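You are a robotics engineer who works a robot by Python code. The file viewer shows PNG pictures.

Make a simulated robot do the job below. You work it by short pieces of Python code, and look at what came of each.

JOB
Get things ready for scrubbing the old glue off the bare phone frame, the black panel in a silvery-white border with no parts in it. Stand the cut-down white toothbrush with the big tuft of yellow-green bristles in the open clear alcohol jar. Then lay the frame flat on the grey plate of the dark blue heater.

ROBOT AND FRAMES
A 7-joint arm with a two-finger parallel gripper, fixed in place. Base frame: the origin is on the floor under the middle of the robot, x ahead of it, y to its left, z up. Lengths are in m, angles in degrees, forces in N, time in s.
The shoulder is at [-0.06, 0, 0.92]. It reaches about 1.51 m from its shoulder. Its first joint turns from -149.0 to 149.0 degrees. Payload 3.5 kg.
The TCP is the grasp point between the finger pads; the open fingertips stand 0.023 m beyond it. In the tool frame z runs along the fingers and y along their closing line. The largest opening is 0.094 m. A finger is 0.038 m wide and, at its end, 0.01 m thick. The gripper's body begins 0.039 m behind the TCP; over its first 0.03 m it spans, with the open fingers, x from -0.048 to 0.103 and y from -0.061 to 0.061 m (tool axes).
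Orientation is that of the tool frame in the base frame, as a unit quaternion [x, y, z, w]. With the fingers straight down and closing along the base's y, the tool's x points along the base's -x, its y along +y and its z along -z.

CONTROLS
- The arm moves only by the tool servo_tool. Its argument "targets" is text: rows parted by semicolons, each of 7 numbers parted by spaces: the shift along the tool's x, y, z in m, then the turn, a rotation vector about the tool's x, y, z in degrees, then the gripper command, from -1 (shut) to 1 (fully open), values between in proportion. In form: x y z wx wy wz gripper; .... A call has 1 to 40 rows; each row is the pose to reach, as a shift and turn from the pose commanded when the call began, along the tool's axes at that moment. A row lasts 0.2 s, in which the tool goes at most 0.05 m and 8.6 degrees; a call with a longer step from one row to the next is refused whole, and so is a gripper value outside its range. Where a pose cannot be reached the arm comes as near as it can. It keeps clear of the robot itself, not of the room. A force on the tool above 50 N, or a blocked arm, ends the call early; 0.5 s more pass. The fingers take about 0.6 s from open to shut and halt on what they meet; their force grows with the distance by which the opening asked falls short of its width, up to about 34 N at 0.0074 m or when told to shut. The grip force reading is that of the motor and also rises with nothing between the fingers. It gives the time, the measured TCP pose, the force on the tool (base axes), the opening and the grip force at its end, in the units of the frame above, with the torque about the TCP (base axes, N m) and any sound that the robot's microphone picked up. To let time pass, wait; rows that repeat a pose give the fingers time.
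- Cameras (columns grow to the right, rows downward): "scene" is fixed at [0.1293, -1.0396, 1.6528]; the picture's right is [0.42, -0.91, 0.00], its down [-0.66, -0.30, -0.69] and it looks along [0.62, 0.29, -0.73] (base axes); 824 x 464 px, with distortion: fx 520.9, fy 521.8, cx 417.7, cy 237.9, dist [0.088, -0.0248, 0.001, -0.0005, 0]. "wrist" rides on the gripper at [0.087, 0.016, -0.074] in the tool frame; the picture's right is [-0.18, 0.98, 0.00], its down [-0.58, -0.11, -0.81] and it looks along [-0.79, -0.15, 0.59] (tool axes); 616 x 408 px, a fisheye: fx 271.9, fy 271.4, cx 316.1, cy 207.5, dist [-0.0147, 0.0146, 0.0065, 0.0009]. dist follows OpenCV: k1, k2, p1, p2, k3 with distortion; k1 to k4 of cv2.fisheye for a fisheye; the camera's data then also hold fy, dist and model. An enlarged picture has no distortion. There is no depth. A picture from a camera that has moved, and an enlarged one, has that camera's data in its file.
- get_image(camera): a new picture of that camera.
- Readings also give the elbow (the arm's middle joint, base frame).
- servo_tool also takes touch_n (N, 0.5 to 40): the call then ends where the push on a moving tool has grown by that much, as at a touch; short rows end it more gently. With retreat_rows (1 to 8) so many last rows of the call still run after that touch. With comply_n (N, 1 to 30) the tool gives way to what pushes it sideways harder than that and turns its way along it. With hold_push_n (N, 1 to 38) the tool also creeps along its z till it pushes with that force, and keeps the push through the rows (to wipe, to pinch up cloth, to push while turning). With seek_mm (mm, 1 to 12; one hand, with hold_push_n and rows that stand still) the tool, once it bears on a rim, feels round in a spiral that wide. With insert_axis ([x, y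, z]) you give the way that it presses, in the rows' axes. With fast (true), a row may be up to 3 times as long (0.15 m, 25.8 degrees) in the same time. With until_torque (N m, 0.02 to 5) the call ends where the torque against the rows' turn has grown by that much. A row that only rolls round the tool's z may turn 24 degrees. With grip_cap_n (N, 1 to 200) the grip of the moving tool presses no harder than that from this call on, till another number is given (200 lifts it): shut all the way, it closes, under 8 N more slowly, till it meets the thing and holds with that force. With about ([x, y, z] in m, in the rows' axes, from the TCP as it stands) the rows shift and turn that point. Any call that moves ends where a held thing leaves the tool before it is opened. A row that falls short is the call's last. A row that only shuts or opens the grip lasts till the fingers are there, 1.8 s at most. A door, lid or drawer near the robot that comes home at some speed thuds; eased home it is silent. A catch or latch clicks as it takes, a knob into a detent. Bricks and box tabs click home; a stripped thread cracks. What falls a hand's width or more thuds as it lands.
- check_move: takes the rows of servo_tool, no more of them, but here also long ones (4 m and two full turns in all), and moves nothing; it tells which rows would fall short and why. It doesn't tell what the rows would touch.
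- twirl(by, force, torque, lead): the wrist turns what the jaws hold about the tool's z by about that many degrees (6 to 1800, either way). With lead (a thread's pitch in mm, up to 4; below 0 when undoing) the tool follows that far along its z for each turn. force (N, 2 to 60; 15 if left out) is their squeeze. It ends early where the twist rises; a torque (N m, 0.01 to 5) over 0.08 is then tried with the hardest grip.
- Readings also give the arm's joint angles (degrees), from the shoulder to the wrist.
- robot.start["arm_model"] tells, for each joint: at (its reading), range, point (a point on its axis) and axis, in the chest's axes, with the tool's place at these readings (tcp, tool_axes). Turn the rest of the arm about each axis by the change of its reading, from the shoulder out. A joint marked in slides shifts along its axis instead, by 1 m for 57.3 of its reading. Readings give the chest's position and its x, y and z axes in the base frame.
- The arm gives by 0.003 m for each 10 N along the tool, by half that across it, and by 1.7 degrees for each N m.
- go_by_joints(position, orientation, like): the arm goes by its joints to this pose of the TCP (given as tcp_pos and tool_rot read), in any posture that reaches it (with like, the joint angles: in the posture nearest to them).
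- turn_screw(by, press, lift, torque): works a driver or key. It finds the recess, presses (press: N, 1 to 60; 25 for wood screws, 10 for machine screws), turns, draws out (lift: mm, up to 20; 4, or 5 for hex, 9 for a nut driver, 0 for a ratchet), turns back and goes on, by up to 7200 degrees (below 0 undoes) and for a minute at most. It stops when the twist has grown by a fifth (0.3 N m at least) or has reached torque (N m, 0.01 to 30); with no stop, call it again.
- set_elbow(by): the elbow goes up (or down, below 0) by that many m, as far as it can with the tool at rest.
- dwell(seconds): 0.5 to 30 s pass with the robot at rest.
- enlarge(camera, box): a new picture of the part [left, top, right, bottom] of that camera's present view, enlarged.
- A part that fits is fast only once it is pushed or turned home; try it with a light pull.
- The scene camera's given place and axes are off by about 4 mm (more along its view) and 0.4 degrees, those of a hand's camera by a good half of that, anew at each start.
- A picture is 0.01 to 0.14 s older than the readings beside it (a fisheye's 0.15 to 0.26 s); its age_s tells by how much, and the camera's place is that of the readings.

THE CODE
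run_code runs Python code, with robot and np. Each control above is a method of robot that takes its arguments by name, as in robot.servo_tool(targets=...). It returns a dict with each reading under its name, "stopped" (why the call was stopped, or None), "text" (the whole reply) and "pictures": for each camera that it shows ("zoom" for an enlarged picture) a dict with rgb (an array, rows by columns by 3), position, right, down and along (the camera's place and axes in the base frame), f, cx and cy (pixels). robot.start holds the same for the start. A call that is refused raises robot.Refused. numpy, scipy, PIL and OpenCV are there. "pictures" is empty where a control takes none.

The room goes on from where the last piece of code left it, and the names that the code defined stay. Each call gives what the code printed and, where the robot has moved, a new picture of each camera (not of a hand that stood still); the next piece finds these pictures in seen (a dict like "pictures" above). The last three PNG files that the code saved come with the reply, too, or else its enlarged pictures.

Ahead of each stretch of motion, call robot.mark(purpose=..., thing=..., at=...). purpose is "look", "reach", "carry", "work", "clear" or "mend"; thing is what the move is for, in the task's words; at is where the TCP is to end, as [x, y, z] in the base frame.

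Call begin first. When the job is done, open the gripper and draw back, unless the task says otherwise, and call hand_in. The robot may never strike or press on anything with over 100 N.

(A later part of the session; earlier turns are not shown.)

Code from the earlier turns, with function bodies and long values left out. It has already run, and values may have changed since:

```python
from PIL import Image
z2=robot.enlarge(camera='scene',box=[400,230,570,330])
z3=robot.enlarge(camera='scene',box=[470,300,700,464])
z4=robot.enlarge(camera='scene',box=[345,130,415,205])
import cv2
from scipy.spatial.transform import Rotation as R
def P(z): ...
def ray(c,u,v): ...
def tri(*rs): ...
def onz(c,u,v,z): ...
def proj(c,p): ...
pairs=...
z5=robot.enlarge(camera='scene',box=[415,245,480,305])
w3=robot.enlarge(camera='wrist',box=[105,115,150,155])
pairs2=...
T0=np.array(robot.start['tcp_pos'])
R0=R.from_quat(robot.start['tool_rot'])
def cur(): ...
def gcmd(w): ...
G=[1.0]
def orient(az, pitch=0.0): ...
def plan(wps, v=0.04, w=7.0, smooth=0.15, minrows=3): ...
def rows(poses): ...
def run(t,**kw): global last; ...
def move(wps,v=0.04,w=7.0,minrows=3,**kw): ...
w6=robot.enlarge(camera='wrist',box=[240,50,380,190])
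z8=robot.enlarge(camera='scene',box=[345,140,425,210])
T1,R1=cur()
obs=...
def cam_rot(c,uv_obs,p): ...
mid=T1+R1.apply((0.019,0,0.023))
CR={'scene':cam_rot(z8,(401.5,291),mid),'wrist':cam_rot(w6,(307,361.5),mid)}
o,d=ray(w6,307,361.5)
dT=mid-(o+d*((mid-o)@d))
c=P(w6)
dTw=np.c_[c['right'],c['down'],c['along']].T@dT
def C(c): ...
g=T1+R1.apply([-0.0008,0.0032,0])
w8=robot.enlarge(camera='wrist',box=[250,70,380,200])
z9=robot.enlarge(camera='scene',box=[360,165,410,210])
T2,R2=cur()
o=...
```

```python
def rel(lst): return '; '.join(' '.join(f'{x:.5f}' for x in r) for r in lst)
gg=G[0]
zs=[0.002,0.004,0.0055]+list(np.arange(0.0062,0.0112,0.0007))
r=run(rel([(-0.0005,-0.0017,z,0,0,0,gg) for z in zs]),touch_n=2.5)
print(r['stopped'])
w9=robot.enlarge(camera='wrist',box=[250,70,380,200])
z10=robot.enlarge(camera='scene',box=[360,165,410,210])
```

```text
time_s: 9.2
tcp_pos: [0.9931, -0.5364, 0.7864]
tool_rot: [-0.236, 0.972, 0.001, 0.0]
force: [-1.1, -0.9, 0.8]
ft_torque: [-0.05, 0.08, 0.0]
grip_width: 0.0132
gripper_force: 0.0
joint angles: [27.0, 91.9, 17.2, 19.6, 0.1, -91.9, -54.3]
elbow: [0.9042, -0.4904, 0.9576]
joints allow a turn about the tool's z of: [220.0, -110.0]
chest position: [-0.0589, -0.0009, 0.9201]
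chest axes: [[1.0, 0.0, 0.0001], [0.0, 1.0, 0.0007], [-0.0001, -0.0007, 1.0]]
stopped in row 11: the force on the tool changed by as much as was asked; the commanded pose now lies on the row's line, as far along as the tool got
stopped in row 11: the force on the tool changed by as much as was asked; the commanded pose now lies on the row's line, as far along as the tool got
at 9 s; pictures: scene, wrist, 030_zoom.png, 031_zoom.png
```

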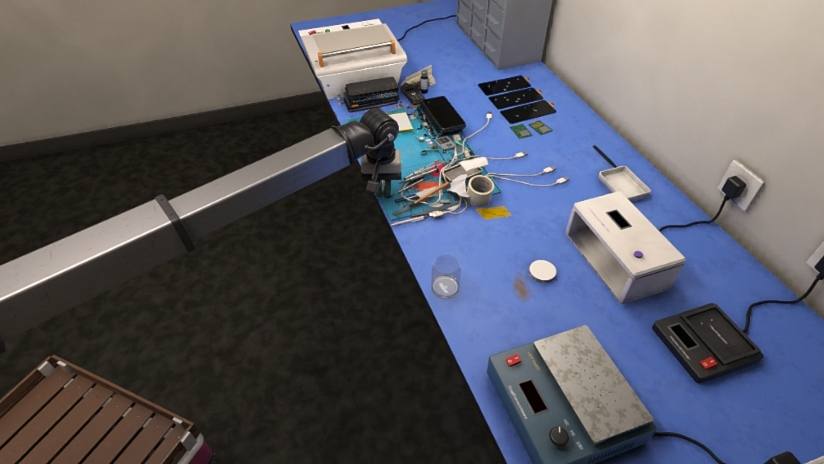

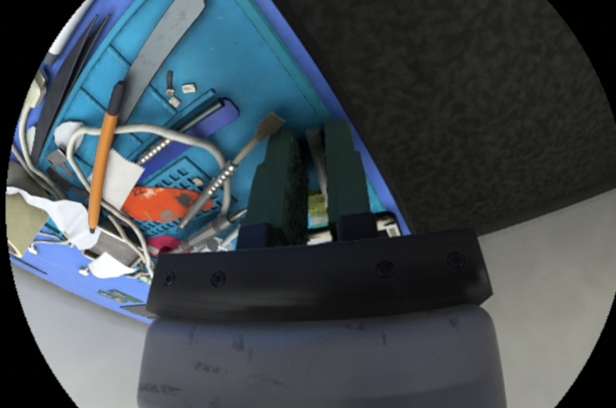

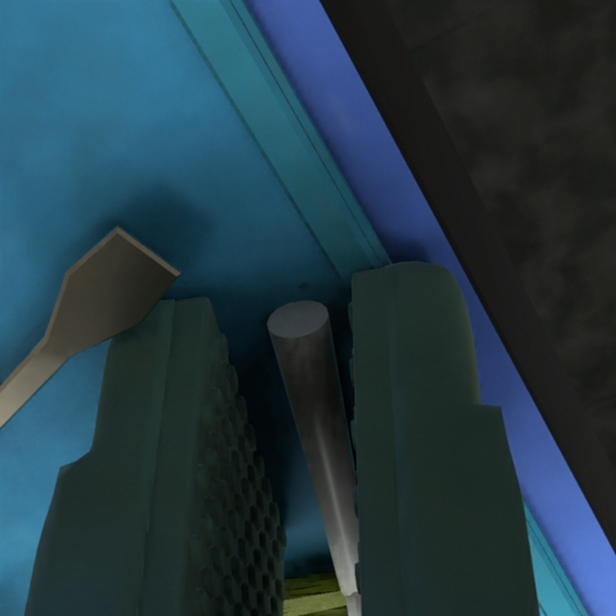

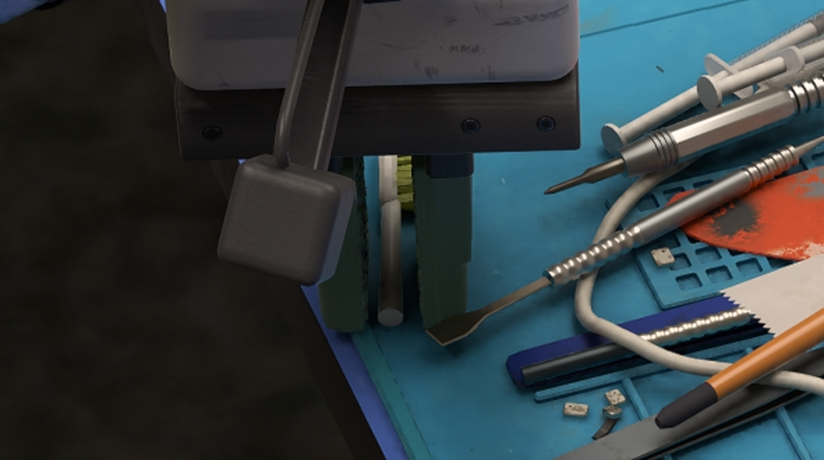

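```python
r=run(rel([(0,0,0,0,0,0,-1)]),grip_cap_n=15)
w10=robot.enlarge(camera='wrist',box=[250,70,380,200])
# jar fit from the corrected scene camera
from scipy.optimize import least_squares
c5=C(z5)
rim=[(311,140),(501,146),(403,68),(408,216),(337,88),(472,92),(340,195),(478,192)]
base=[(397,411),(330,391),(301,361),(470,390),(495,362)]
for zt in (0.757,0.7585,0.760):
    pb=np.array([onz(c5,u,v,zt+0.001) for u,v in base])[:,:2]
    f=least_squares(lambda x:np.linalg.norm(pb-x[:2],axis=1)-x[2],[0.79,-0.8,0.03]);print('base',zt,f.x,f.fun)
for h in (0.830,0.835,0.84,0.845):
    pr=np.array([onz(c5,u,v,h) for u,v in rim])[:,:2]
    f=least_squares(lambda x:np.linalg.norm(pr-x[:2],axis=1)-x[2],[0.79,-0.8,0.03]);print('rim',h,f.x,np.abs(f.fun).max())
print([onz(c5,396,322,z) for z in (0.76,0.763,0.766)])
```

```text
time_s: 10.4
tcp_pos: [0.9932, -0.537, 0.7863]
tool_rot: [-0.236, 0.972, 0.002, 0.0]
force: [-0.7, 0.4, 1.3]
mean force: [-0.07, -0.06, 0.81]
ft_torque: [0.0, 0.04, 0.0]
grip_width: 0.0049
gripper_force: 14.8
joint angles: [27.0, 91.9, 17.2, 19.6, 0.2, -92.0, -54.2]
elbow: [0.9033, -0.4889, 0.953]
joints allow a turn about the tool's z of: [220.0, -110.0]
chest position: [-0.0589, -0.0008, 0.9201]
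chest axes: [[1.0, 0.0, 0.0001], [0.0, 1.0, 0.0007], [-0.0001, -0.0007, 1.0]]
base 0.757 [ 0.782  -0.798   0.0299] [-0.      0.0001 -0.      0.      0.    ]
base 0.7585 [ 0.7809 -0.7984  0.0299] [-0.      0.0001 -0.      0.      0.    ]
base 0.76 [ 0.7798 -0.7988  0.0298] [-0.      0.0001 -0.      0.      0.    ]
rim 0.83 [ 0.788  -0.7952  0.0259] 0.0005300026731030368
rim 0.835 [ 0.784  -0.7967  0.0257] 0.0005267804547095523
rim 0.84 [ 0.78   -0.7982  0.0256] 0.0005235597187819123
rim 0.845 [ 0.776  -0.7997  0.0254] 0.0005203389448607786
[array([ 0.7815, -0.798 ,  0.76  ]), array([ 0.7793, -0.7988,  0.763 ]), array([ 0.7771, -0.7996,  0.766 ])]
at 10 s; pictures: scene, wrist, 034_zoom.png
```

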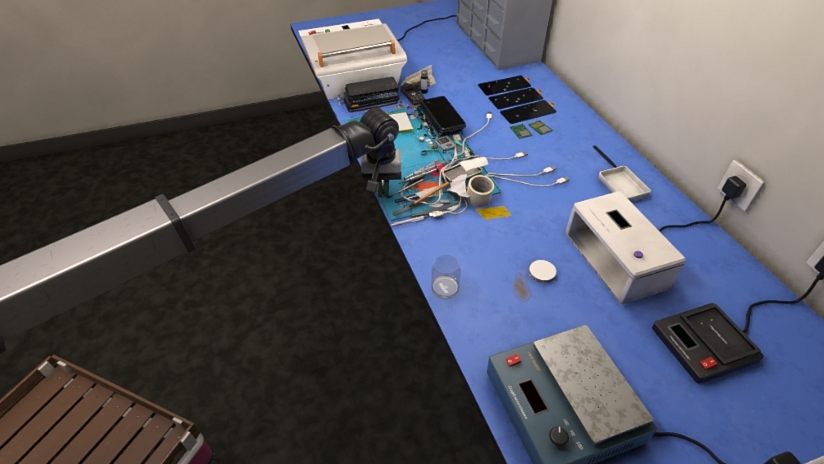

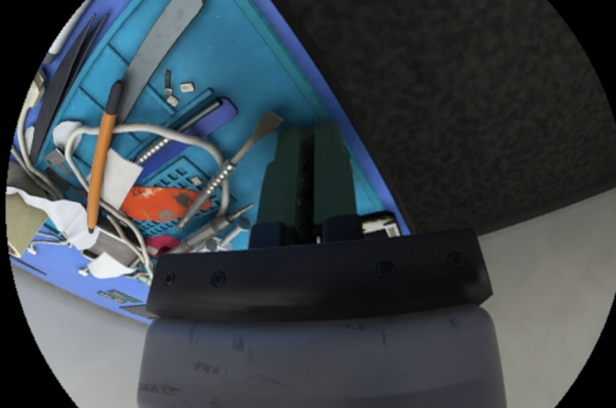

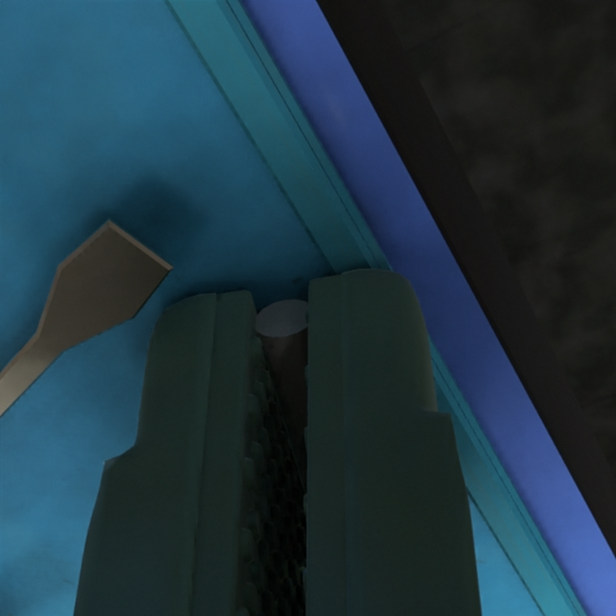

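```python
jar=np.array([0.781,-0.798,0.8385])
Rj=orient(55,75);hd=-np.array([np.cos(np.radians(55)),np.sin(np.radians(55)),0])
corner=np.array([-0.019,0,0.023])
Tj=jar+0.008*hd-np.array([0,0,0.002])-Rj.apply(corner)
T3,R3=cur()
wps=[(T3+[0,0,0.02],R3,-1),(T3+[-0.004,-0.004,0.065],R3,-1),(Tj+[0.03,0.035,0.07],orient(53,70),-1),(Tj+[0,0,0.052],Rj,-1)]
t=rows(plan(wps,v=0.03,w=6))
ck=robot.check_move(targets=t);print(Tj,len(t.split(';')),ck['text'])
if 'every row is in reach' in ck['text']:
    robot.mark(purpose='carry',thing='cut-down white toothbrush',at=Tj.tolist())
    run(t)
    w11=robot.enlarge(camera='wrist',box=[220,80,400,260])
    z11=robot.enlarge(camera='scene',box=[405,215,490,305])
    z12=robot.enlarge(camera='scene',box=[345,130,415,205])
```

```text
[ 0.7863 -0.7904  0.8608] 19 every row is in reach
time_s: 14.6
tcp_pos: [0.785, -0.7898, 0.9144]
tool_rot: [-0.367, 0.703, -0.284, -0.539]
force: [-0.5, 0.1, -0.2]
ft_torque: [0.0, 0.01, 0.02]
grip_width: 0.0049
gripper_force: 14.7
joint angles: [34.8, 91.9, 16.2, 18.4, -75.2, -90.5, -91.7]
elbow: [0.7993, -0.5931, 0.9544]
joints allow a turn about the tool's z of: [260.0, -80.0]
chest position: [-0.0589, -0.0011, 0.9201]
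chest axes: [[1.0, 0.0001, 0.0001], [-0.0001, 1.0, 0.001], [-0.0001, -0.001, 1.0]]
at 15 s; pictures: scene, wrist, 038_zoom.png, 039_zoom.png, 040_zoom.png
```

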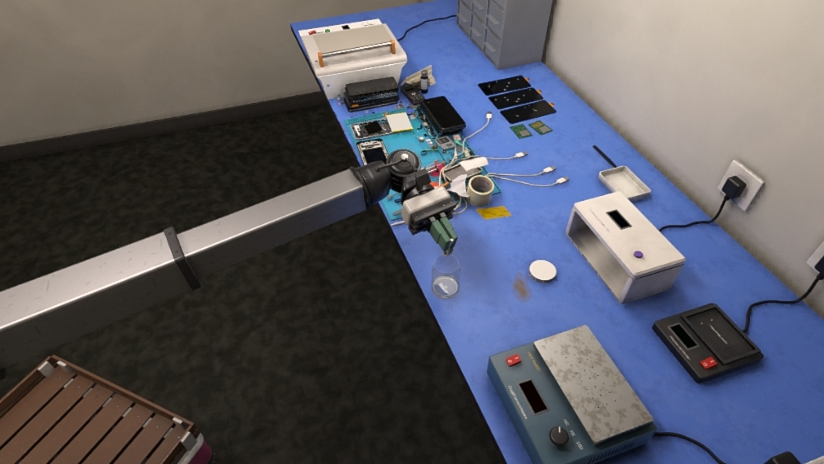

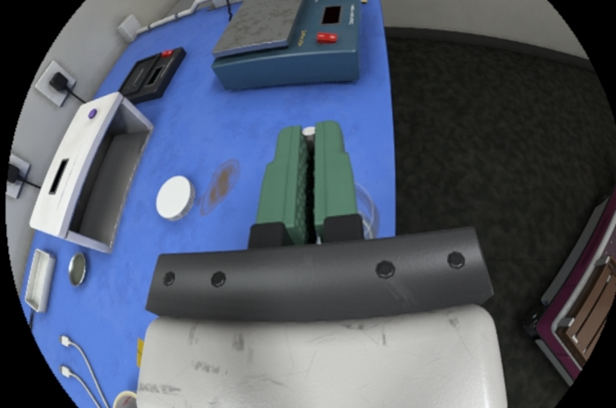

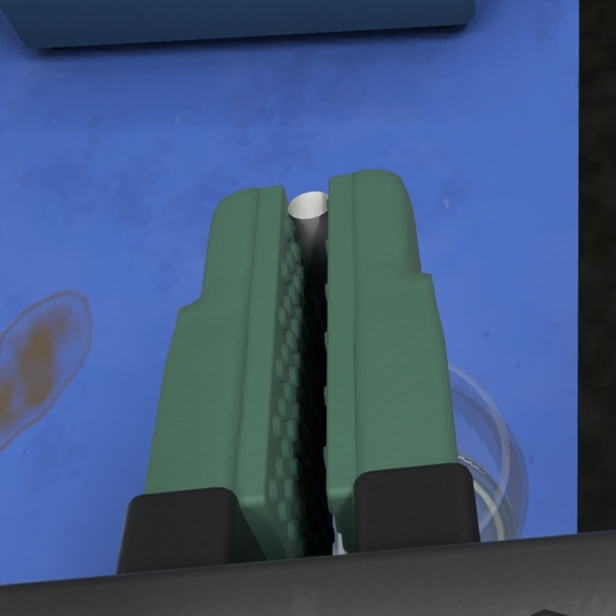

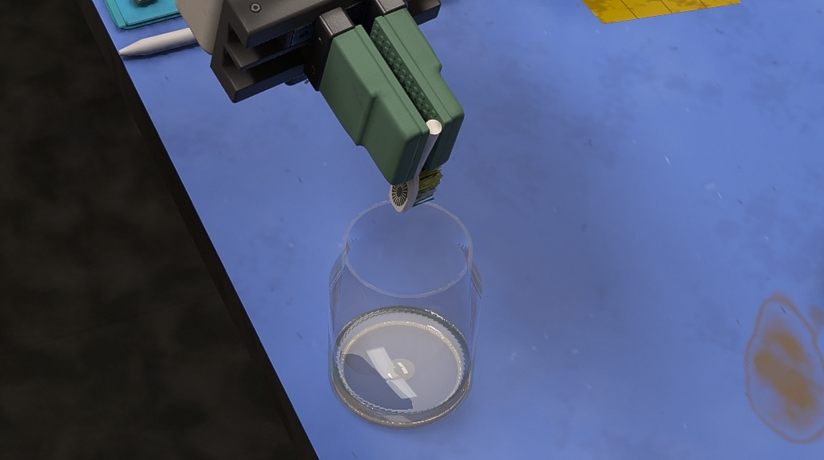

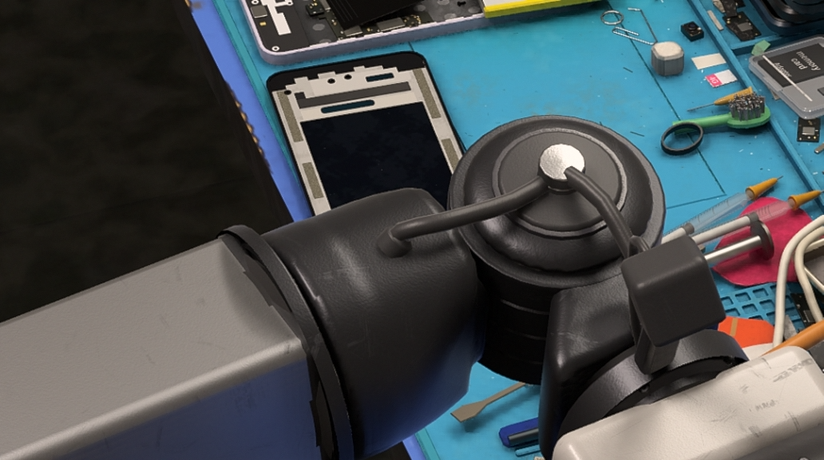

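```python
T4,R4=cur()
def overlay(c,polys,name):
    c=C(c);im=c['rgb'].copy()
    for poly,col in polys:
        for p in poly:
            u,v=proj(c,p);cv2.circle(im,(int(round(u)),int(round(v))),2,col,-1)
    Image.fromarray(im).save(name)
an=np.linspace(0,2*np.pi,24,endpoint=False)
ring=[jar+0.0256*np.array([np.cos(a),np.sin(a),0]) for a in an]
fc=[T4+R4.apply((sx*0.019,sy*y,0.023)) for sx in(1,-1) for sy in (1,-1) for y in (0.003,0.013)]+[T4+R4.apply((-0.055,0,0.0185))]
overlay(w11,[(ring,(255,0,0)),(fc,(255,255,0))],'o1.png');overlay(z11,[(ring,(255,0,0)),(fc,(255,255,0))],'o2.png')
wr=[(450,367),(478,389),(498,420),(507,460),(501,497),(481,527)]
def res(x):
    a=[np.linalg.norm(onz(c5,u,v,x[2])[:2]-x[:2])-x[3] for u,v in rim]
    return a+[np.linalg.norm(onz(C(w11),u,v,x[2])[:2]-x[:2])-(x[3]-0.0006) for u,v in wr]
f=least_squares(res,[*jar,0.0256]);print(f.x,f.fun)
print(tri(ray(C(z11),434,126),ray(C(w11),309,205)), R4.inv().apply(tri(ray(C(z11),434,126),ray(C(w11),309,205))[0]-T4))
w12=robot.enlarge(camera='wrist',box=[200,0,380,100])
Image.fromarray(P(w12)['rgb']).save('o3.png')
```

```text
[ 0.7757 -0.8002  0.8456  0.0252] [ 0.     -0.0003  0.0005  0.0004  0.0006 -0.0003  0.0007 -0.0001  0.0005
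 -0.0002 -0.0005 -0.0005 -0.0002 -0.0005]
(array([ 0.7723, -0.8092,  0.9238]), [0.0005, 0.0005]) [ 0.015  -0.0006  0.02  ]
at 15 s; pictures: o1.png, o2.png, o3.png
```

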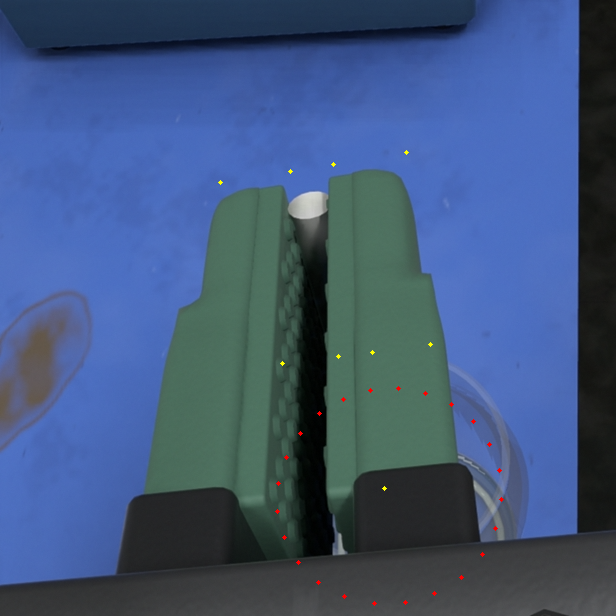

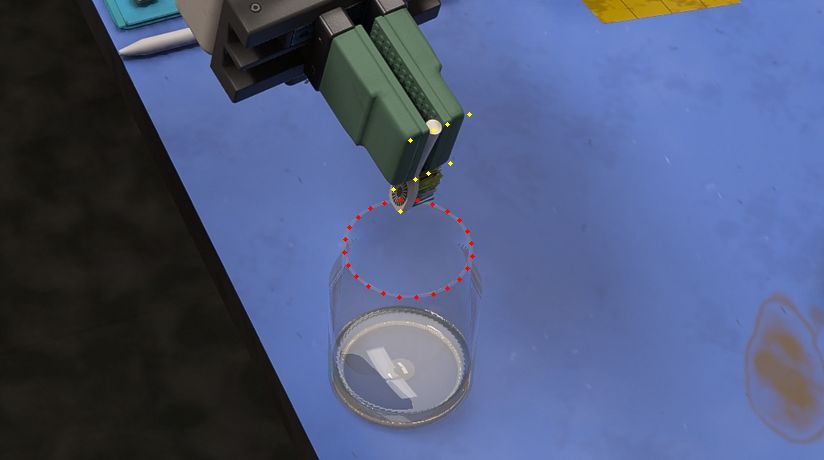

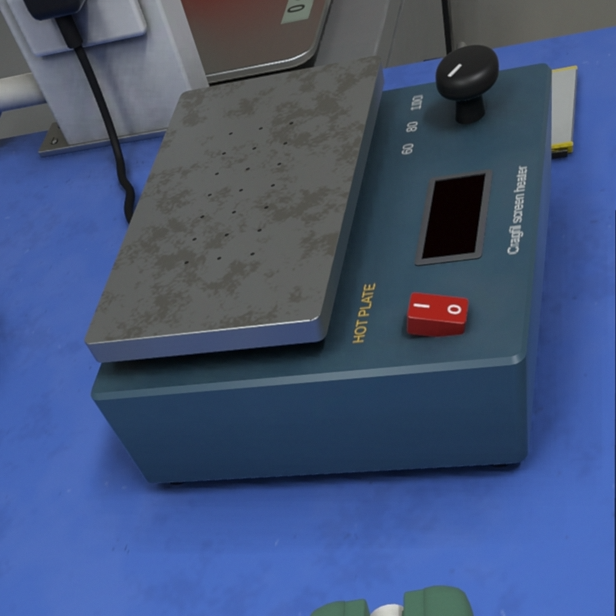

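```python
w13=robot.enlarge(camera='wrist',box=[140,120,290,250])
w14=robot.enlarge(camera='wrist',box=[335,175,405,245])
z13=robot.enlarge(camera='scene',box=[420,235,570,340])
for c in (w11,w12,w13,w14):
    c=P(c);print(R4.inv().apply(c['position']-T4),R4.inv().apply(c['along']),c['f'])
for c,T,Rr in ((w3,T0,R0),(w6,T1,R1),(w8,T2,R2),(w10,T3,R3)):
    c=P(c);print(Rr.inv().apply(c['position']-T),Rr.inv().apply(c['along']),c['f'])
```

```text
[ 0.0849  0.016  -0.0741] [-0.7911 -0.1458  0.5941] 822.3
[ 0.0849  0.016  -0.0741] [-0.7911 -0.1458  0.5941] 694.1
[ 0.0849  0.016  -0.0741] [-0.7911 -0.1458  0.5941] 883.2
[ 0.0849  0.016  -0.0741] [-0.7911 -0.1458  0.5941] 2262.2
[ 0.0859  0.0172 -0.0729] [-0.7917 -0.1462  0.5932] 1898.3
[ 0.0866  0.0171 -0.0724] [-0.794  -0.1479  0.5895] 1001.4
[ 0.0849  0.0165 -0.0745] [-0.793  -0.1459  0.5916] 1137.0
[ 0.0858  0.0169 -0.0734] [-0.7935 -0.1479  0.5905] 1137.0
at 15 s; pictures: 043_zoom.png, 044_zoom.png, 045_zoom.png
```

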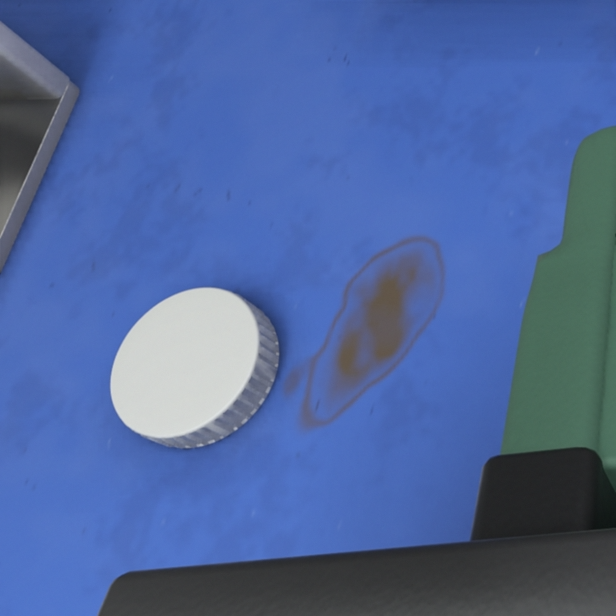

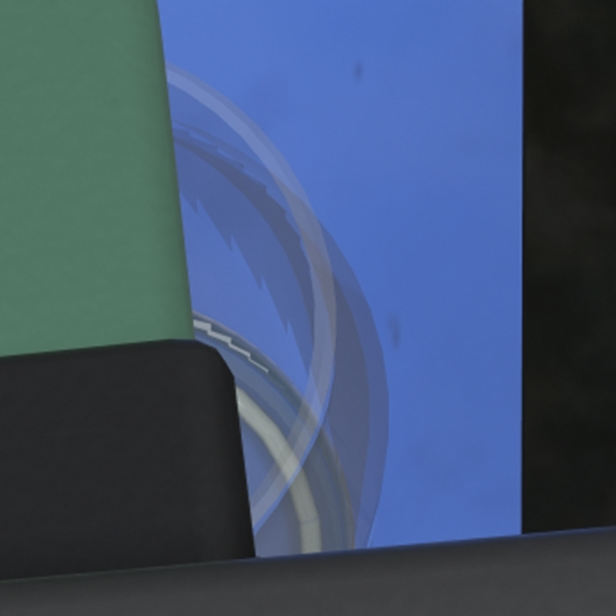

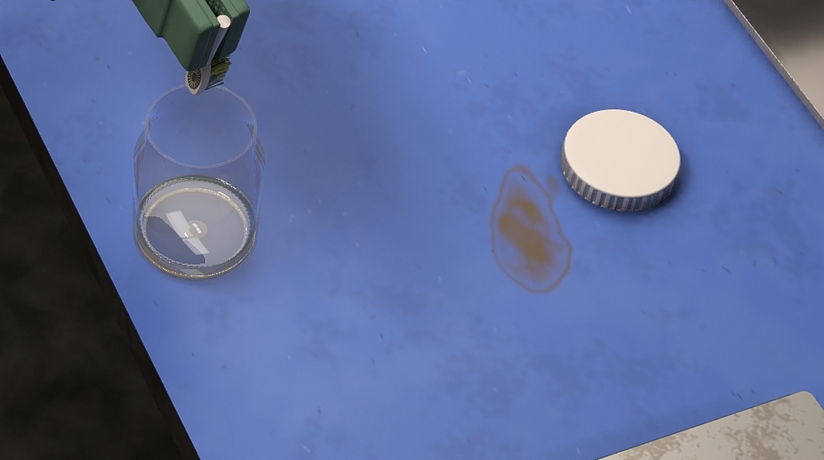

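```python
obs2={'speckA':((z5,240,383),(w14,358,70)),'speckB':((z5,209,293),(w14,394,330)),
'lid':((z13,622,153),(w13,185,363)),'stain dot':((z13,553,185),(w13,293,381)),'wspeck':((z13,306,449),(w13,537,50)),'dspeck':((z13,320,411),(w11,392,140)),
'h1':((z3,364,163),(w12,252,254)),'h2':((z3,408,148),(w12,186,262)),'h3':((z3,451,300),(w12,291,123)),'h4':((z3,497,282),(w12,230,133)),
'swO':((z3,206,175),(w12,455,309)),'swI':((z3,226,166),(w12,421,306)),
'held end':((z11,434,126),(w11,309,205)),
}
del obs2['dspeck']
for k,o in obs2.items(): print(k,*tri(*[ray(C(a[0]),*a[1:]) for a in o]))
allobs={**obs2,**{k:obs[k] for k in ('handle end','blade c1','blade c2','blade neck','knurl start','speck','dark speck','chip','sp tip')},
 **{k:pairs[k] for k in ('syr tip1','ring','panel c1','panel c2','matline')},**{k:pairs2[k] for k in ('home','hole1','hole2','punch tip','plunger')}}
allobs['handle end']=allobs['handle end']+((w8,271,264),(w9,298,319))
allobs['dark speck']=allobs['dark speck']+((w8,277,232),(w9,303,285))
allobs['blade c1']=allobs['blade c1']+((w8,155,215),(w9,180,273))
allobs['blade c2']=allobs['blade c2']+((w8,95,169),(w9,117,227))
allobs['fL1']=((z8,375,292),(w6,397,347));allobs['fR1']=((z8,428,290),(w6,218,376))
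allobs['fL2']=((z9,352,305),(w8,353,272));allobs['fR2']=((z9,409,303),(w8,208,297))
views=sorted({tuple(P(a[0])['position']) for o in allobs.values() for a in o if P(a[0])['position'][2]<1.6})
def CC(c,x):
    c=dict(P(c));M=np.c_[c['right'],c['down'],c['along']]
    if c['position'][2]>1.6: dt,dr=x[0:3],x[3:6]
    else:
        dt,dr=x[6:9].copy(),x[9:12].copy();k=tuple(c['position'])
        if k in views: i=12+6*views.index(k);dt+=x[i:i+3];dr+=x[i+3:i+6]
    c['position']=c['position']+M@dt;M=M@R.from_rotvec(dr).as_matrix();c['right'],c['down'],c['along']=M.T
    return c
sig=np.r_[0.003,0.003,0.006,[0.005]*3,[0.002]*3,[0.003]*3,np.tile([0.0008]*3+[0.002]*3,len(views))]
def resid(x):
    out=list(x/sig)
    for k,o in allobs.items():
        rs=[ray(CC(a[0],x),*a[1:]) for a in o];p,_=tri(*rs)
        for oo,d in rs: out+=list(np.cross(p-oo,d)/0.0004)
    return np.array(out)
fb=least_squares(resid,np.zeros(len(sig)),x_scale=sig,loss='soft_l1');X=fb.x;print(X[:12],fb.cost)
C=lambda c:CC(c,X)
for k,o in allobs.items(): print(k,*tri(*[ray(C(a[0]),*a[1:]) for a in o]))
c5=C(z5);wr=[(170,65),(245,113),(300,185),(330,260),(335,340),(322,425),(290,487)]
def res(x):
    a=[np.linalg.norm(onz(c5,u,v,x[2])[:2]-x[:2])-x[3] for u,v in rim]
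    return a+[np.linalg.norm(onz(C(w14),u,v,x[2])[:2]-x[:2])-(x[3]) for u,v in wr]
f=least_squares(res,[*jar,0.0256]);print(f.x,f.fun)
for zt in (0.759,0.761,0.763):
    pb=np.array([onz(c5,u,v,zt) for u,v in base])[:,:2]
    print('base',zt,least_squares(lambda x:np.linalg.norm(pb-x[:2],axis=1)-x[2],[0.79,-0.8,0.03]).x)
```

```text
speckA [ 0.7197 -0.7964  0.8099] [0.0174, 0.0174]
speckB [ 0.7382 -0.7757  0.8136] [0.0144, 0.0144]
lid [ 0.9052 -0.9753  0.7723] [0.0, 0.0]
stain dot [ 0.8799 -0.9492  0.7622] [0.0003, 0.0003]
wspeck [ 0.7124 -0.9226  0.7972] [0.0501, 0.0501]
h1 [ 0.6734 -1.0705  0.837 ] [0.0008, 0.0008]
h2 [ 0.6957 -1.0929  0.837 ] [0.001, 0.001]
h3 [ 0.6059 -1.1387  0.8371] [0.001, 0.001]
h4 [ 0.6285 -1.1607  0.8372] [0.0012, 0.0012]
swO [ 0.6308 -0.9835  0.8257] [0.0009, 0.0009]
swI [ 0.6406 -0.993   0.8284] [0.0009, 0.0009]
held end [ 0.7723 -0.8092  0.9238] [0.0005, 0.0005]
[-0.      0.0017  0.03    0.0024  0.0043 -0.0275 -0.014   0.0003 -0.008
  0.0004  0.0084 -0.0217] 592.4730998242629
speckA [ 0.7156 -0.7976  0.8234] [0.0044, 0.0044]
speckB [ 0.7359 -0.7748  0.8235] [0.0004, 0.0004]
lid [ 0.9172 -0.9766  0.7799] [0.0001, 0.0001]
stain dot [ 0.8909 -0.9509  0.7685] [0.0013, 0.0013]
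wspeck [ 0.7131 -0.9304  0.814 ] [0.0452, 0.0452]
h1 [ 0.6713 -1.0695  0.869 ] [0.0001, 0.0001]
h2 [ 0.695  -1.0909  0.8676] [0.0011, 0.0011]
h3 [ 0.605  -1.1335  0.8742] [0.0004, 0.0004]
h4 [ 0.6286 -1.1547  0.8727] [0.0004, 0.0004]
swO [ 0.6245 -0.9852  0.8598] [0.0042, 0.0042]
swI [ 0.6349 -0.9947  0.8618] [0.0033, 0.0033]
held end [ 0.7695 -0.8168  0.9366] [0.0004, 0.0004]
handle end [ 0.9754 -0.5577  0.7723] [0.0002, 0.0005, 0.0003, 0.0, 0.0001]
blade c1 [ 0.9698 -0.5704  0.7777] [0.0004, 0.0009, 0.0005, 0.0002, 0.0002]
blade c2 [ 0.9674 -0.5763  0.7776] [0.0002, 0.0002, 0.0001, 0.0003, 0.0002]
blade neck [ 0.9833 -0.5785  0.7773] [0.0003, 0.0005, 0.0005]
knurl start [ 1.0001 -0.5881  0.7772] [0.0001, 0.0001, 0.0001]
speck [ 1.0039 -0.5713  0.7699] [0.0, 0.0]
dark speck [ 0.9738 -0.5576  0.7692] [0.0003, 0.0001, 0.0002, 0.0001]
chip [ 1.0227 -0.607   0.7749] [0.0008, 0.0006, 0.0004]
sp tip [ 1.0812 -0.6254  0.7769] [0.0006, 0.0006, 0.0006]
syr tip1 [ 1.17   -0.6225  0.773 ] [0.0002, 0.0002]
ring [ 1.1767 -0.5738  0.7738] [0.0001, 0.0001]
panel c1 [ 1.0359 -0.4897  0.771 ] [0.0001, 0.0001]
panel c2 [ 1.0729 -0.5304  0.772 ] [0.0002, 0.0002]
matline [ 1.1547 -0.605   0.7708] [0.0007, 0.0007]
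home [ 1.0476 -0.5161  0.7721] [0.0001, 0.0001]
hole1 [ 1.0416 -0.5029  0.7715] [0.0001, 0.0001]
hole2 [ 1.0476 -0.5068  0.7716] [0.0001, 0.0001]
punch tip [ 1.0259 -0.5735  0.7793] [0.0001, 0.0001]
plunger [ 1.0565 -0.5762  0.7743] [0.0001, 0.0001]
fL1 [ 0.969  -0.5531  0.8124] [0.0002, 0.0002]
fR1 [ 0.9776 -0.5706  0.814 ] [0.0002, 0.0002]
fL2 [ 0.9701 -0.5507  0.7777] [0.0001, 0.0001]
fR2 [ 0.9755 -0.5636  0.7796] [0.0003, 0.0003]
[ 0.7723 -0.8004  0.859   0.0293] [-0.0151  0.0047 -0.0026 -0.0029 -0.0103  0.0029 -0.0097  0.0027 -0.0021
  0.0006  0.0029  0.0049  0.0065  0.0083  0.0092]
base 0.759 [ 0.7957 -0.8047  0.0293]
base 0.761 [ 0.7942 -0.8052  0.0293]
base 0.763 [ 0.7927 -0.8057  0.0292]
at 15 s; pictures: none, as the robot has not moved
```

```python
for k in ('speckA','speckB','wspeck'): allobs.pop(k)
fb=least_squares(resid,np.zeros(len(sig)),x_scale=sig,loss='soft_l1');X=fb.x;print(X[:12],fb.cost)
for k,o in allobs.items(): print(k,*tri(*[ray(C(a[0]),*a[1:]) for a in o]))
c5=C(z5)
f=least_squares(res,[*jar,0.0256]);print(f.x,f.fun)
for zt in (0.759,0.761,0.763):
    pb=np.array([onz(c5,u,v,zt) for u,v in base])[:,:2]
    print('base',zt,least_squares(lambda x:np.linalg.norm(pb-x[:2],axis=1)-x[2],[0.79,-0.8,0.03]).x)
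for uv in ((358,70),(394,330)): 
    p=onz(C(w14),*uv,0.76);print(p,proj(c5,p),proj(C(z2),p))
print({k:P(w14)[k] for k in ('f','cx','cy')},{k:P(w11)[k] for k in ('f','cx','cy')})
```

```text
[ 0.0006 -0.0007 -0.0004 -0.0023 -0.006   0.0001 -0.0007  0.     -0.001
 -0.0027  0.      0.0013] 17.3998939729757
lid [ 0.9056 -0.9746  0.7723] [0.0003, 0.0003]
stain dot [ 0.8805 -0.9484  0.7621] [0.0, 0.0]
h1 [ 0.6734 -1.0695  0.8367] [0.0, 0.0]
h2 [ 0.6957 -1.092   0.8367] [0.0001, 0.0001]
h3 [ 0.6058 -1.1376  0.8365] [0.0001, 0.0001]
h4 [ 0.6284 -1.1598  0.8367] [0.0001, 0.0001]
swO [ 0.6309 -0.9823  0.8254] [0.0, 0.0]
swI [ 0.6407 -0.9919  0.828 ] [0.0001, 0.0001]
held end [ 0.7725 -0.8083  0.9242] [0.0, 0.0]
handle end [ 0.9782 -0.5425  0.7659] [0.0001, 0.0003, 0.0003, 0.0, 0.0001]
blade c1 [ 0.9725 -0.5555  0.7709] [0.0002, 0.0006, 0.0004, 0.0002, 0.0002]
blade c2 [ 0.9701 -0.5615  0.7706] [0.0002, 0.0005, 0.0001, 0.0003, 0.0002]
blade neck [ 0.986  -0.5641  0.7704] [0.0003, 0.0006, 0.0005]
knurl start [ 1.0029 -0.5743  0.7702] [0.0002, 0.0001, 0.0001]
speck [ 1.0068 -0.5571  0.7633] [0.0001, 0.0001]
dark speck [ 0.9765 -0.5424  0.7628] [0.0, 0.0001, 0.0001, 0.0001]
chip [ 1.0255 -0.5942  0.7674] [0.0008, 0.0007, 0.0002]
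sp tip [ 1.0842 -0.6144  0.7693] [0.0004, 0.0003, 0.0003]
syr tip1 [ 1.1734 -0.6138  0.7658] [0.0003, 0.0003]
ring [ 1.1803 -0.564   0.7681] [0.0003, 0.0003]
panel c1 [ 1.0391 -0.4745  0.7675] [0.0, 0.0]
panel c2 [ 1.0761 -0.5171  0.7672] [0.0001, 0.0001]
matline [ 1.1581 -0.5954  0.764 ] [0.0006, 0.0006]
home [ 1.0508 -0.5017  0.7677] [0.0001, 0.0001]
hole1 [ 1.0448 -0.4881  0.7675] [0.0, 0.0]
hole2 [ 1.0508 -0.4922  0.7675] [0.0002, 0.0002]
punch tip [ 1.0289 -0.5601  0.7729] [0.0, 0.0]
plunger [ 1.0596 -0.5635  0.768 ] [0.0002, 0.0002]
fL1 [ 0.9709 -0.5391  0.8086] [0.0003, 0.0003]
fR1 [ 0.9803 -0.5567  0.8086] [0.0001, 0.0001]
fL2 [ 0.9725 -0.5355  0.772 ] [0.0001, 0.0001]
fR2 [ 0.978  -0.5487  0.7735] [0.0004, 0.0004]
[ 0.7758 -0.7993  0.8464  0.0254] [-0.0005 -0.0001  0.0003  0.0002  0.0002 -0.0002  0.0002 -0.      0.0001
  0.0001 -0.0001 -0.0001 -0.0002  0.0001  0.0001]
base 0.759 [ 0.7821 -0.7975  0.0299]
base 0.761 [ 0.7807 -0.798   0.0299]
base 0.763 [ 0.7792 -0.7986  0.0298]
[ 0.711  -0.8271  0.76  ] [395.0514 550.7441] [230.5655 400.2651]
[ 0.7307 -0.7993  0.76  ] [329.4476 460.8006] [191.1493 346.2249]
{'f': 2262.2, 'cx': -157.6, 'cy': 286.0} {'f': 822.3, 'cx': 330.5, 'cy': 443.4}
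at 15 s; pictures: none, as the robot has not moved
```

```python
jar=np.array([0.7763,-0.7992,0.846])
Tj=jar+0.008*hd-np.array([0,0,0.0015])-Rj.apply(corner)
robot.mark(purpose='carry',thing='cut-down white toothbrush',at=Tj.tolist())
r=move([(Tj+[0,0,0.034],Rj,-1),(Tj,Rj,-1)],v=0.005,touch_n=2.5);print(Tj,r['stopped'])
w15=robot.enlarge(camera='wrist',box=[230,90,420,260])
z14=robot.enlarge(camera='scene',box=[405,225,490,305])
```

```text
time_s: 17.7
tcp_pos: [0.7845, -0.7903, 0.8683]
tool_rot: [-0.363, 0.705, -0.28, -0.541]
force: [0.5, -0.2, 0.8]
ft_torque: [0.02, 0.02, -0.04]
grip_width: 0.0049
gripper_force: 14.7
joint angles: [34.8, 89.7, 16.3, 18.4, -75.1, -90.3, -89.4]
elbow: [0.7964, -0.5949, 0.9139]
joints allow a turn about the tool's z of: [260.0, -80.0]
chest position: [-0.0589, -0.0011, 0.9201]
chest axes: [[1.0, 0.0, 0.0001], [0.0, 1.0, 0.0009], [-0.0001, -0.0009, 1.0]]
[ 0.7816 -0.7916  0.8688] None
at 18 s; pictures: scene, wrist, 047_zoom.png, 048_zoom.png
```

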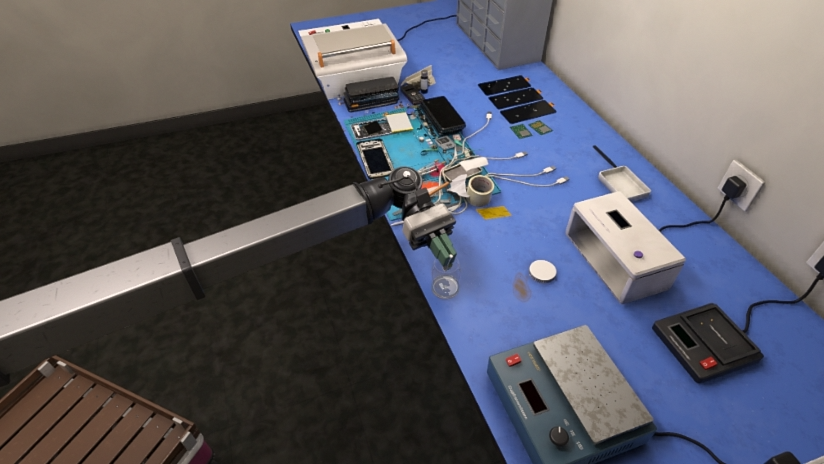

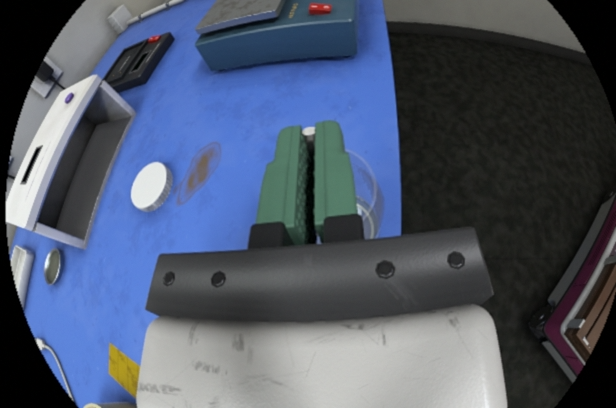

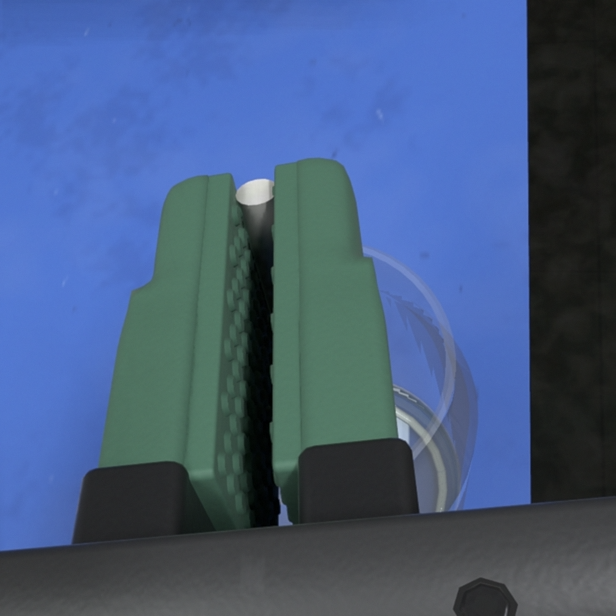

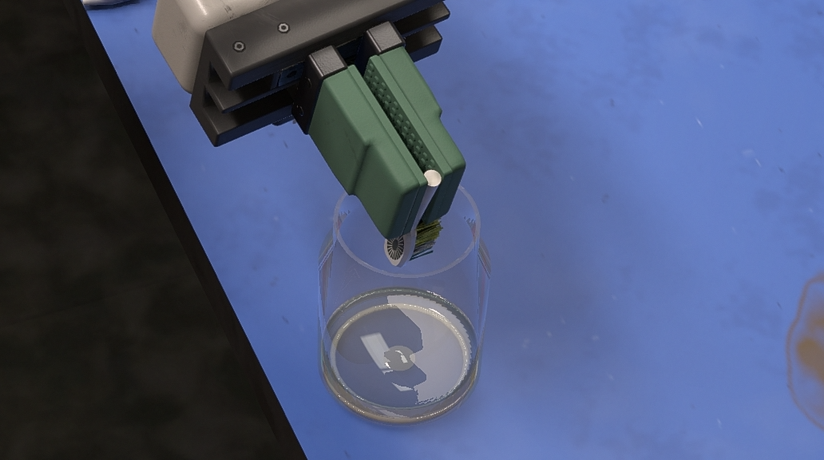

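```python
T5,R5=cur()
robot.mark(purpose='clear',thing='cut-down white toothbrush',at=T5.tolist())
r=run(rel([(0,0,0,0,0,0,gcmd(0.0135))]))
w16=robot.enlarge(camera='wrist',box=[230,90,420,260])
z15=robot.enlarge(camera='scene',box=[405,225,490,305])
z16=robot.enlarge(camera='scene',box=[345,130,415,190])
```

```text
time_s: 18.2
tcp_pos: [0.784, -0.7901, 0.8688]
tool_rot: [-0.364, 0.705, -0.281, -0.541]
force: [-0.2, -0.2, 0.1]
mean force: [-0.13, 0.3, 0.45]
ft_torque: [-0.02, -0.01, 0.03]
grip_width: 0.0138
gripper_force: 0.0
joint angles: [34.8, 89.7, 16.3, 18.4, -75.1, -90.3, -89.5]
elbow: [0.7958, -0.5983, 0.9149]
joints allow a turn about the tool's z of: [260.0, -80.0]
chest position: [-0.0589, -0.0011, 0.9201]
chest axes: [[1.0, 0.0, 0.0001], [0.0, 1.0, 0.0009], [-0.0001, -0.0009, 1.0]]
at 18 s; pictures: scene, wrist, 051_zoom.png, 052_zoom.png, 053_zoom.png
```

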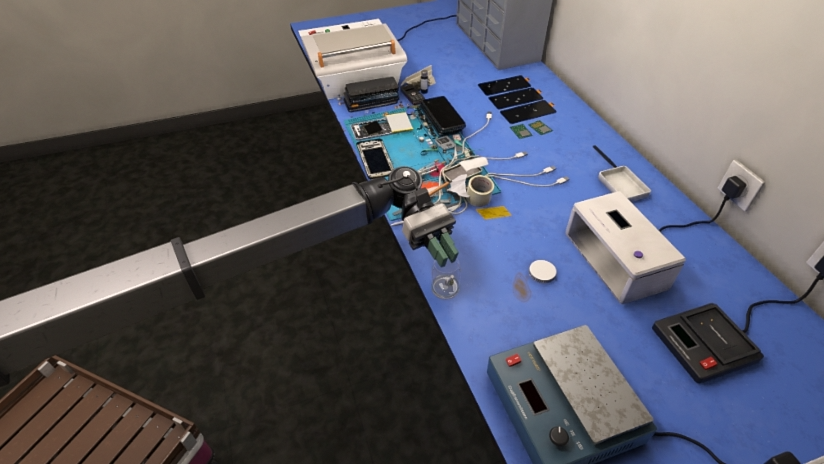

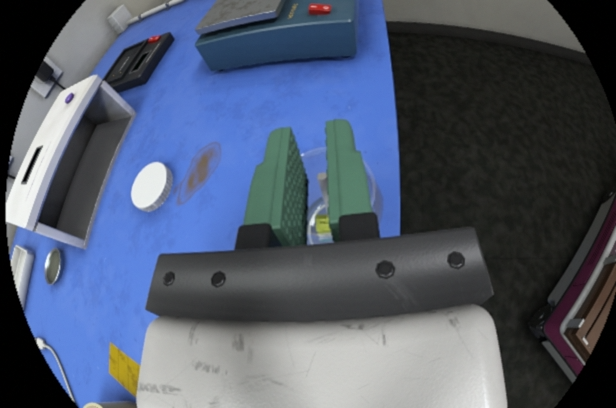

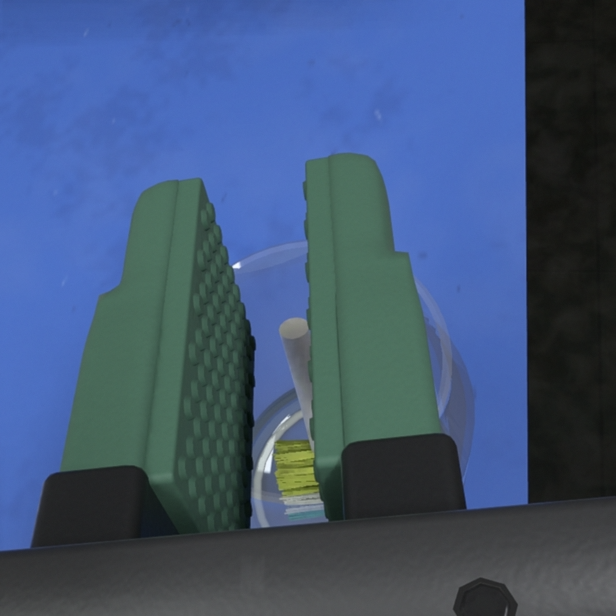

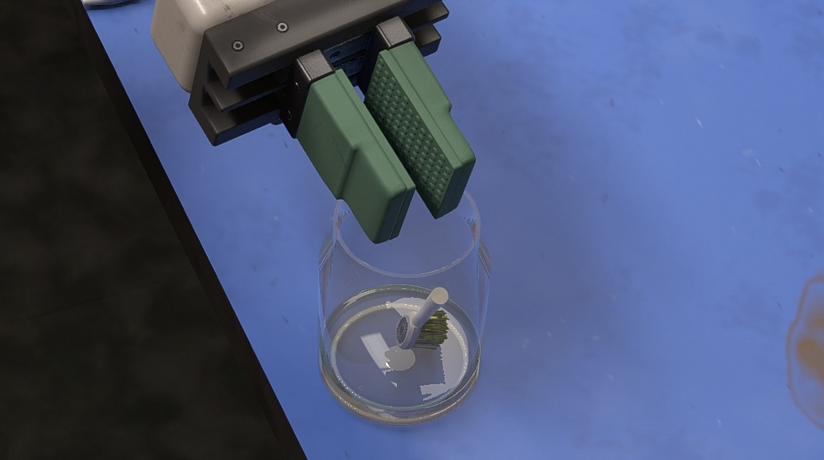

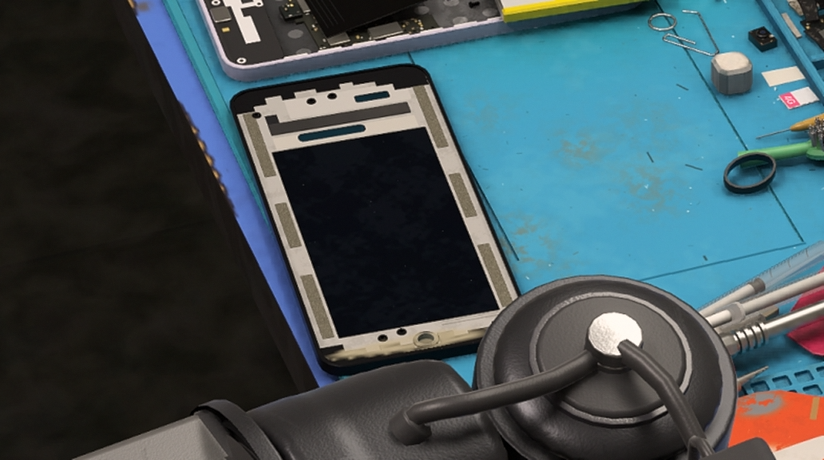

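```python
def topdown(c,ctr,az,z,half=(0.11,0.075),s=4000,name='td.png'):
    c=C(c);a=np.radians(az);e1=np.array([np.cos(a),np.sin(a),0]);e2=np.array([np.sin(a),-np.cos(a),0])
    W,H=int(2*half[0]*s),int(2*half[1]*s)
    src=np.float32([proj(c,np.array([ctr[0],ctr[1],z])+i*half[0]*e1+j*half[1]*e2) for i,j in((-1,-1),(1,-1),(1,1),(-1,1))])
    M=cv2.getPerspectiveTransform(src,np.float32([(0,0),(W,0),(W,H),(0,H)]))
    im=cv2.warpPerspective(c['rgb'],M,(W,H),flags=cv2.INTER_CUBIC)
    cv2.line(im,(W//2,0),(W//2,H),(255,0,0),1);cv2.line(im,(0,H//2),(W,H//2),(255,0,0),1)
    Image.fromarray(im).save(name);return im
cs=np.array([onz(C(z4),u,v,0.7675) for u,v in [(264,72),(421,48),(512,268),(341,298)]]);fc0=cs.mean(0);print(cs,fc0)
topdown(z4,fc0,41,0.7675,name='td1.png')
ps=np.array([onz(C(z3),u,v,0.8366) for u,v in [(272,120),(421,70),(603,335),(438,400)]]);pc=ps.mean(0);print(ps,pc)
topdown(z3,pc,45,0.8366,name='td2.png');
```

```text
[[ 1.1454 -0.3698  0.7675]
 [ 1.1917 -0.4265  0.7675]
 [ 1.0685 -0.5353  0.7675]
 [ 1.0205 -0.4783  0.7675]] [ 1.1065 -0.4525  0.7675]
[[ 0.6795 -1.0088  0.8366]
 [ 0.7571 -1.0863  0.8366]
 [ 0.6211 -1.2207  0.8366]
 [ 0.544  -1.1436  0.8366]] [ 0.6504 -1.1148  0.8366]
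at 18 s; pictures: td1.png, td2.png
```

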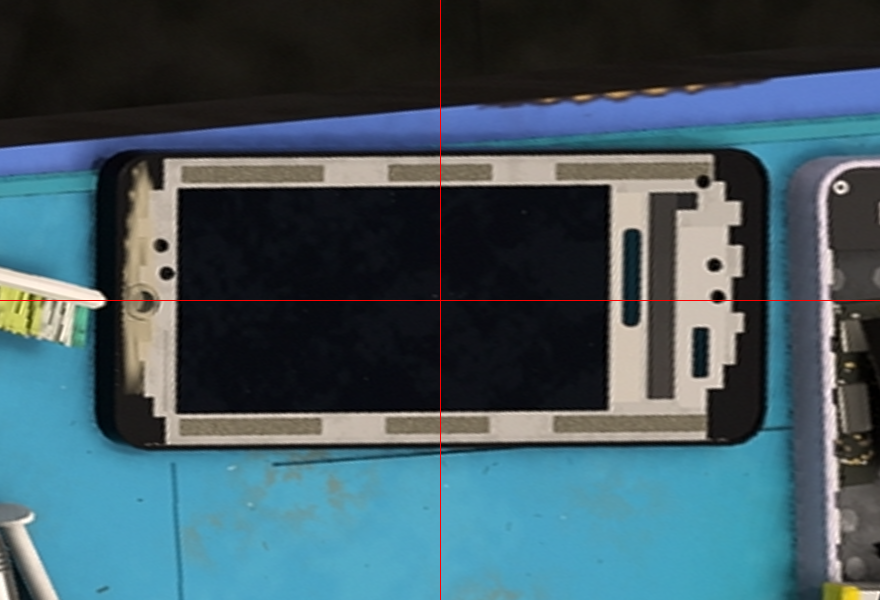

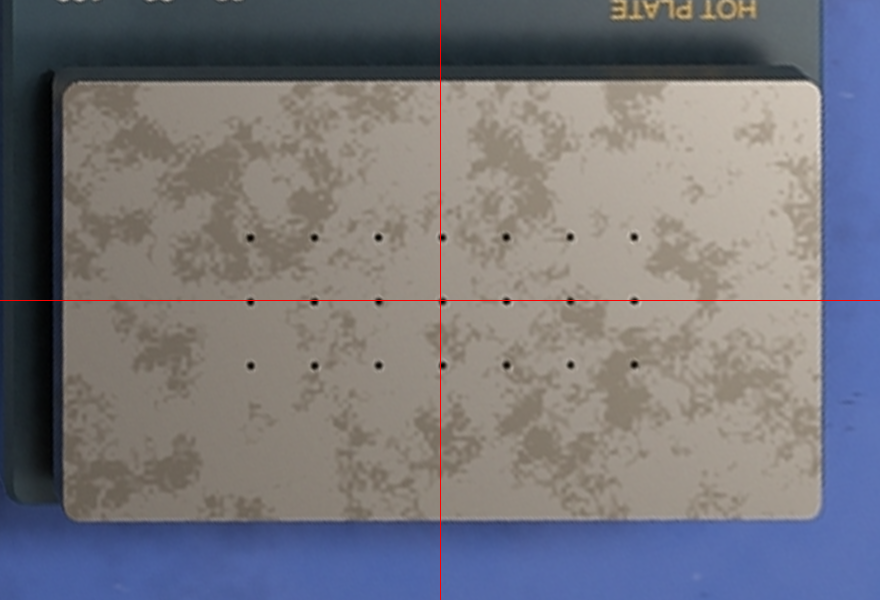

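```python
T5,R5=cur();Rf=orient(41)
wps=[(T5+[0,0,0.032],R5,G[0]),((1.095,-0.465,0.865),Rf,1.0),((1.1065,-0.4525,0.83),Rf,1.0),((1.1065,-0.4525,0.805),Rf,1.0)]
pl=plan(wps,v=0.036,w=6.5);t=rows(pl)
print([(np.round(p-T5,3),round(g,2)) for p,_,g in pl[:4]])
ck=robot.check_move(targets=t);print(len(pl),ck['text'])
if 'every row is in reach' in ck['text']:
    robot.mark(purpose='reach',thing='bare phone frame',at=[1.1065,-0.4525,0.786])
    run(t)
    w17=robot.enlarge(camera='wrist',box=[170,20,470,260])
    z17=robot.enlarge(camera='scene',box=[340,125,415,195])
    z18=robot.enlarge(camera='scene',box=[415,245,480,305])
```

```text
[(array([0.   , 0.   , 0.011]), -0.71), (array([0.007, 0.008, 0.023]), -0.7), (array([0.025, 0.026, 0.029]), -0.57), (array([0.049, 0.051, 0.026]), -0.44)]
18 every row is in reach
time_s: 22.4
tcp_pos: [1.1036, -0.4517, 0.8022]
tool_rot: [-0.352, 0.936, 0.003, -0.003]
force: [0.0, -0.3, -0.2]
ft_torque: [-0.01, -0.02, 0.0]
grip_width: 0.0931
gripper_force: 0.1
joint angles: [21.2, 92.6, 19.4, 21.3, 0.0, -93.0, -62.4]
elbow: [1.0118, -0.4174, 0.9721]
joints allow a turn about the tool's z of: [230.0, -110.0]
chest position: [-0.0588, -0.0007, 0.9201]
chest axes: [[1.0, 0.0001, 0.0], [-0.0001, 1.0, 0.0006], [0.0, -0.0006, 1.0]]
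at 22 s; pictures: scene, wrist, 057_zoom.png, 058_zoom.png, 059_zoom.png
```

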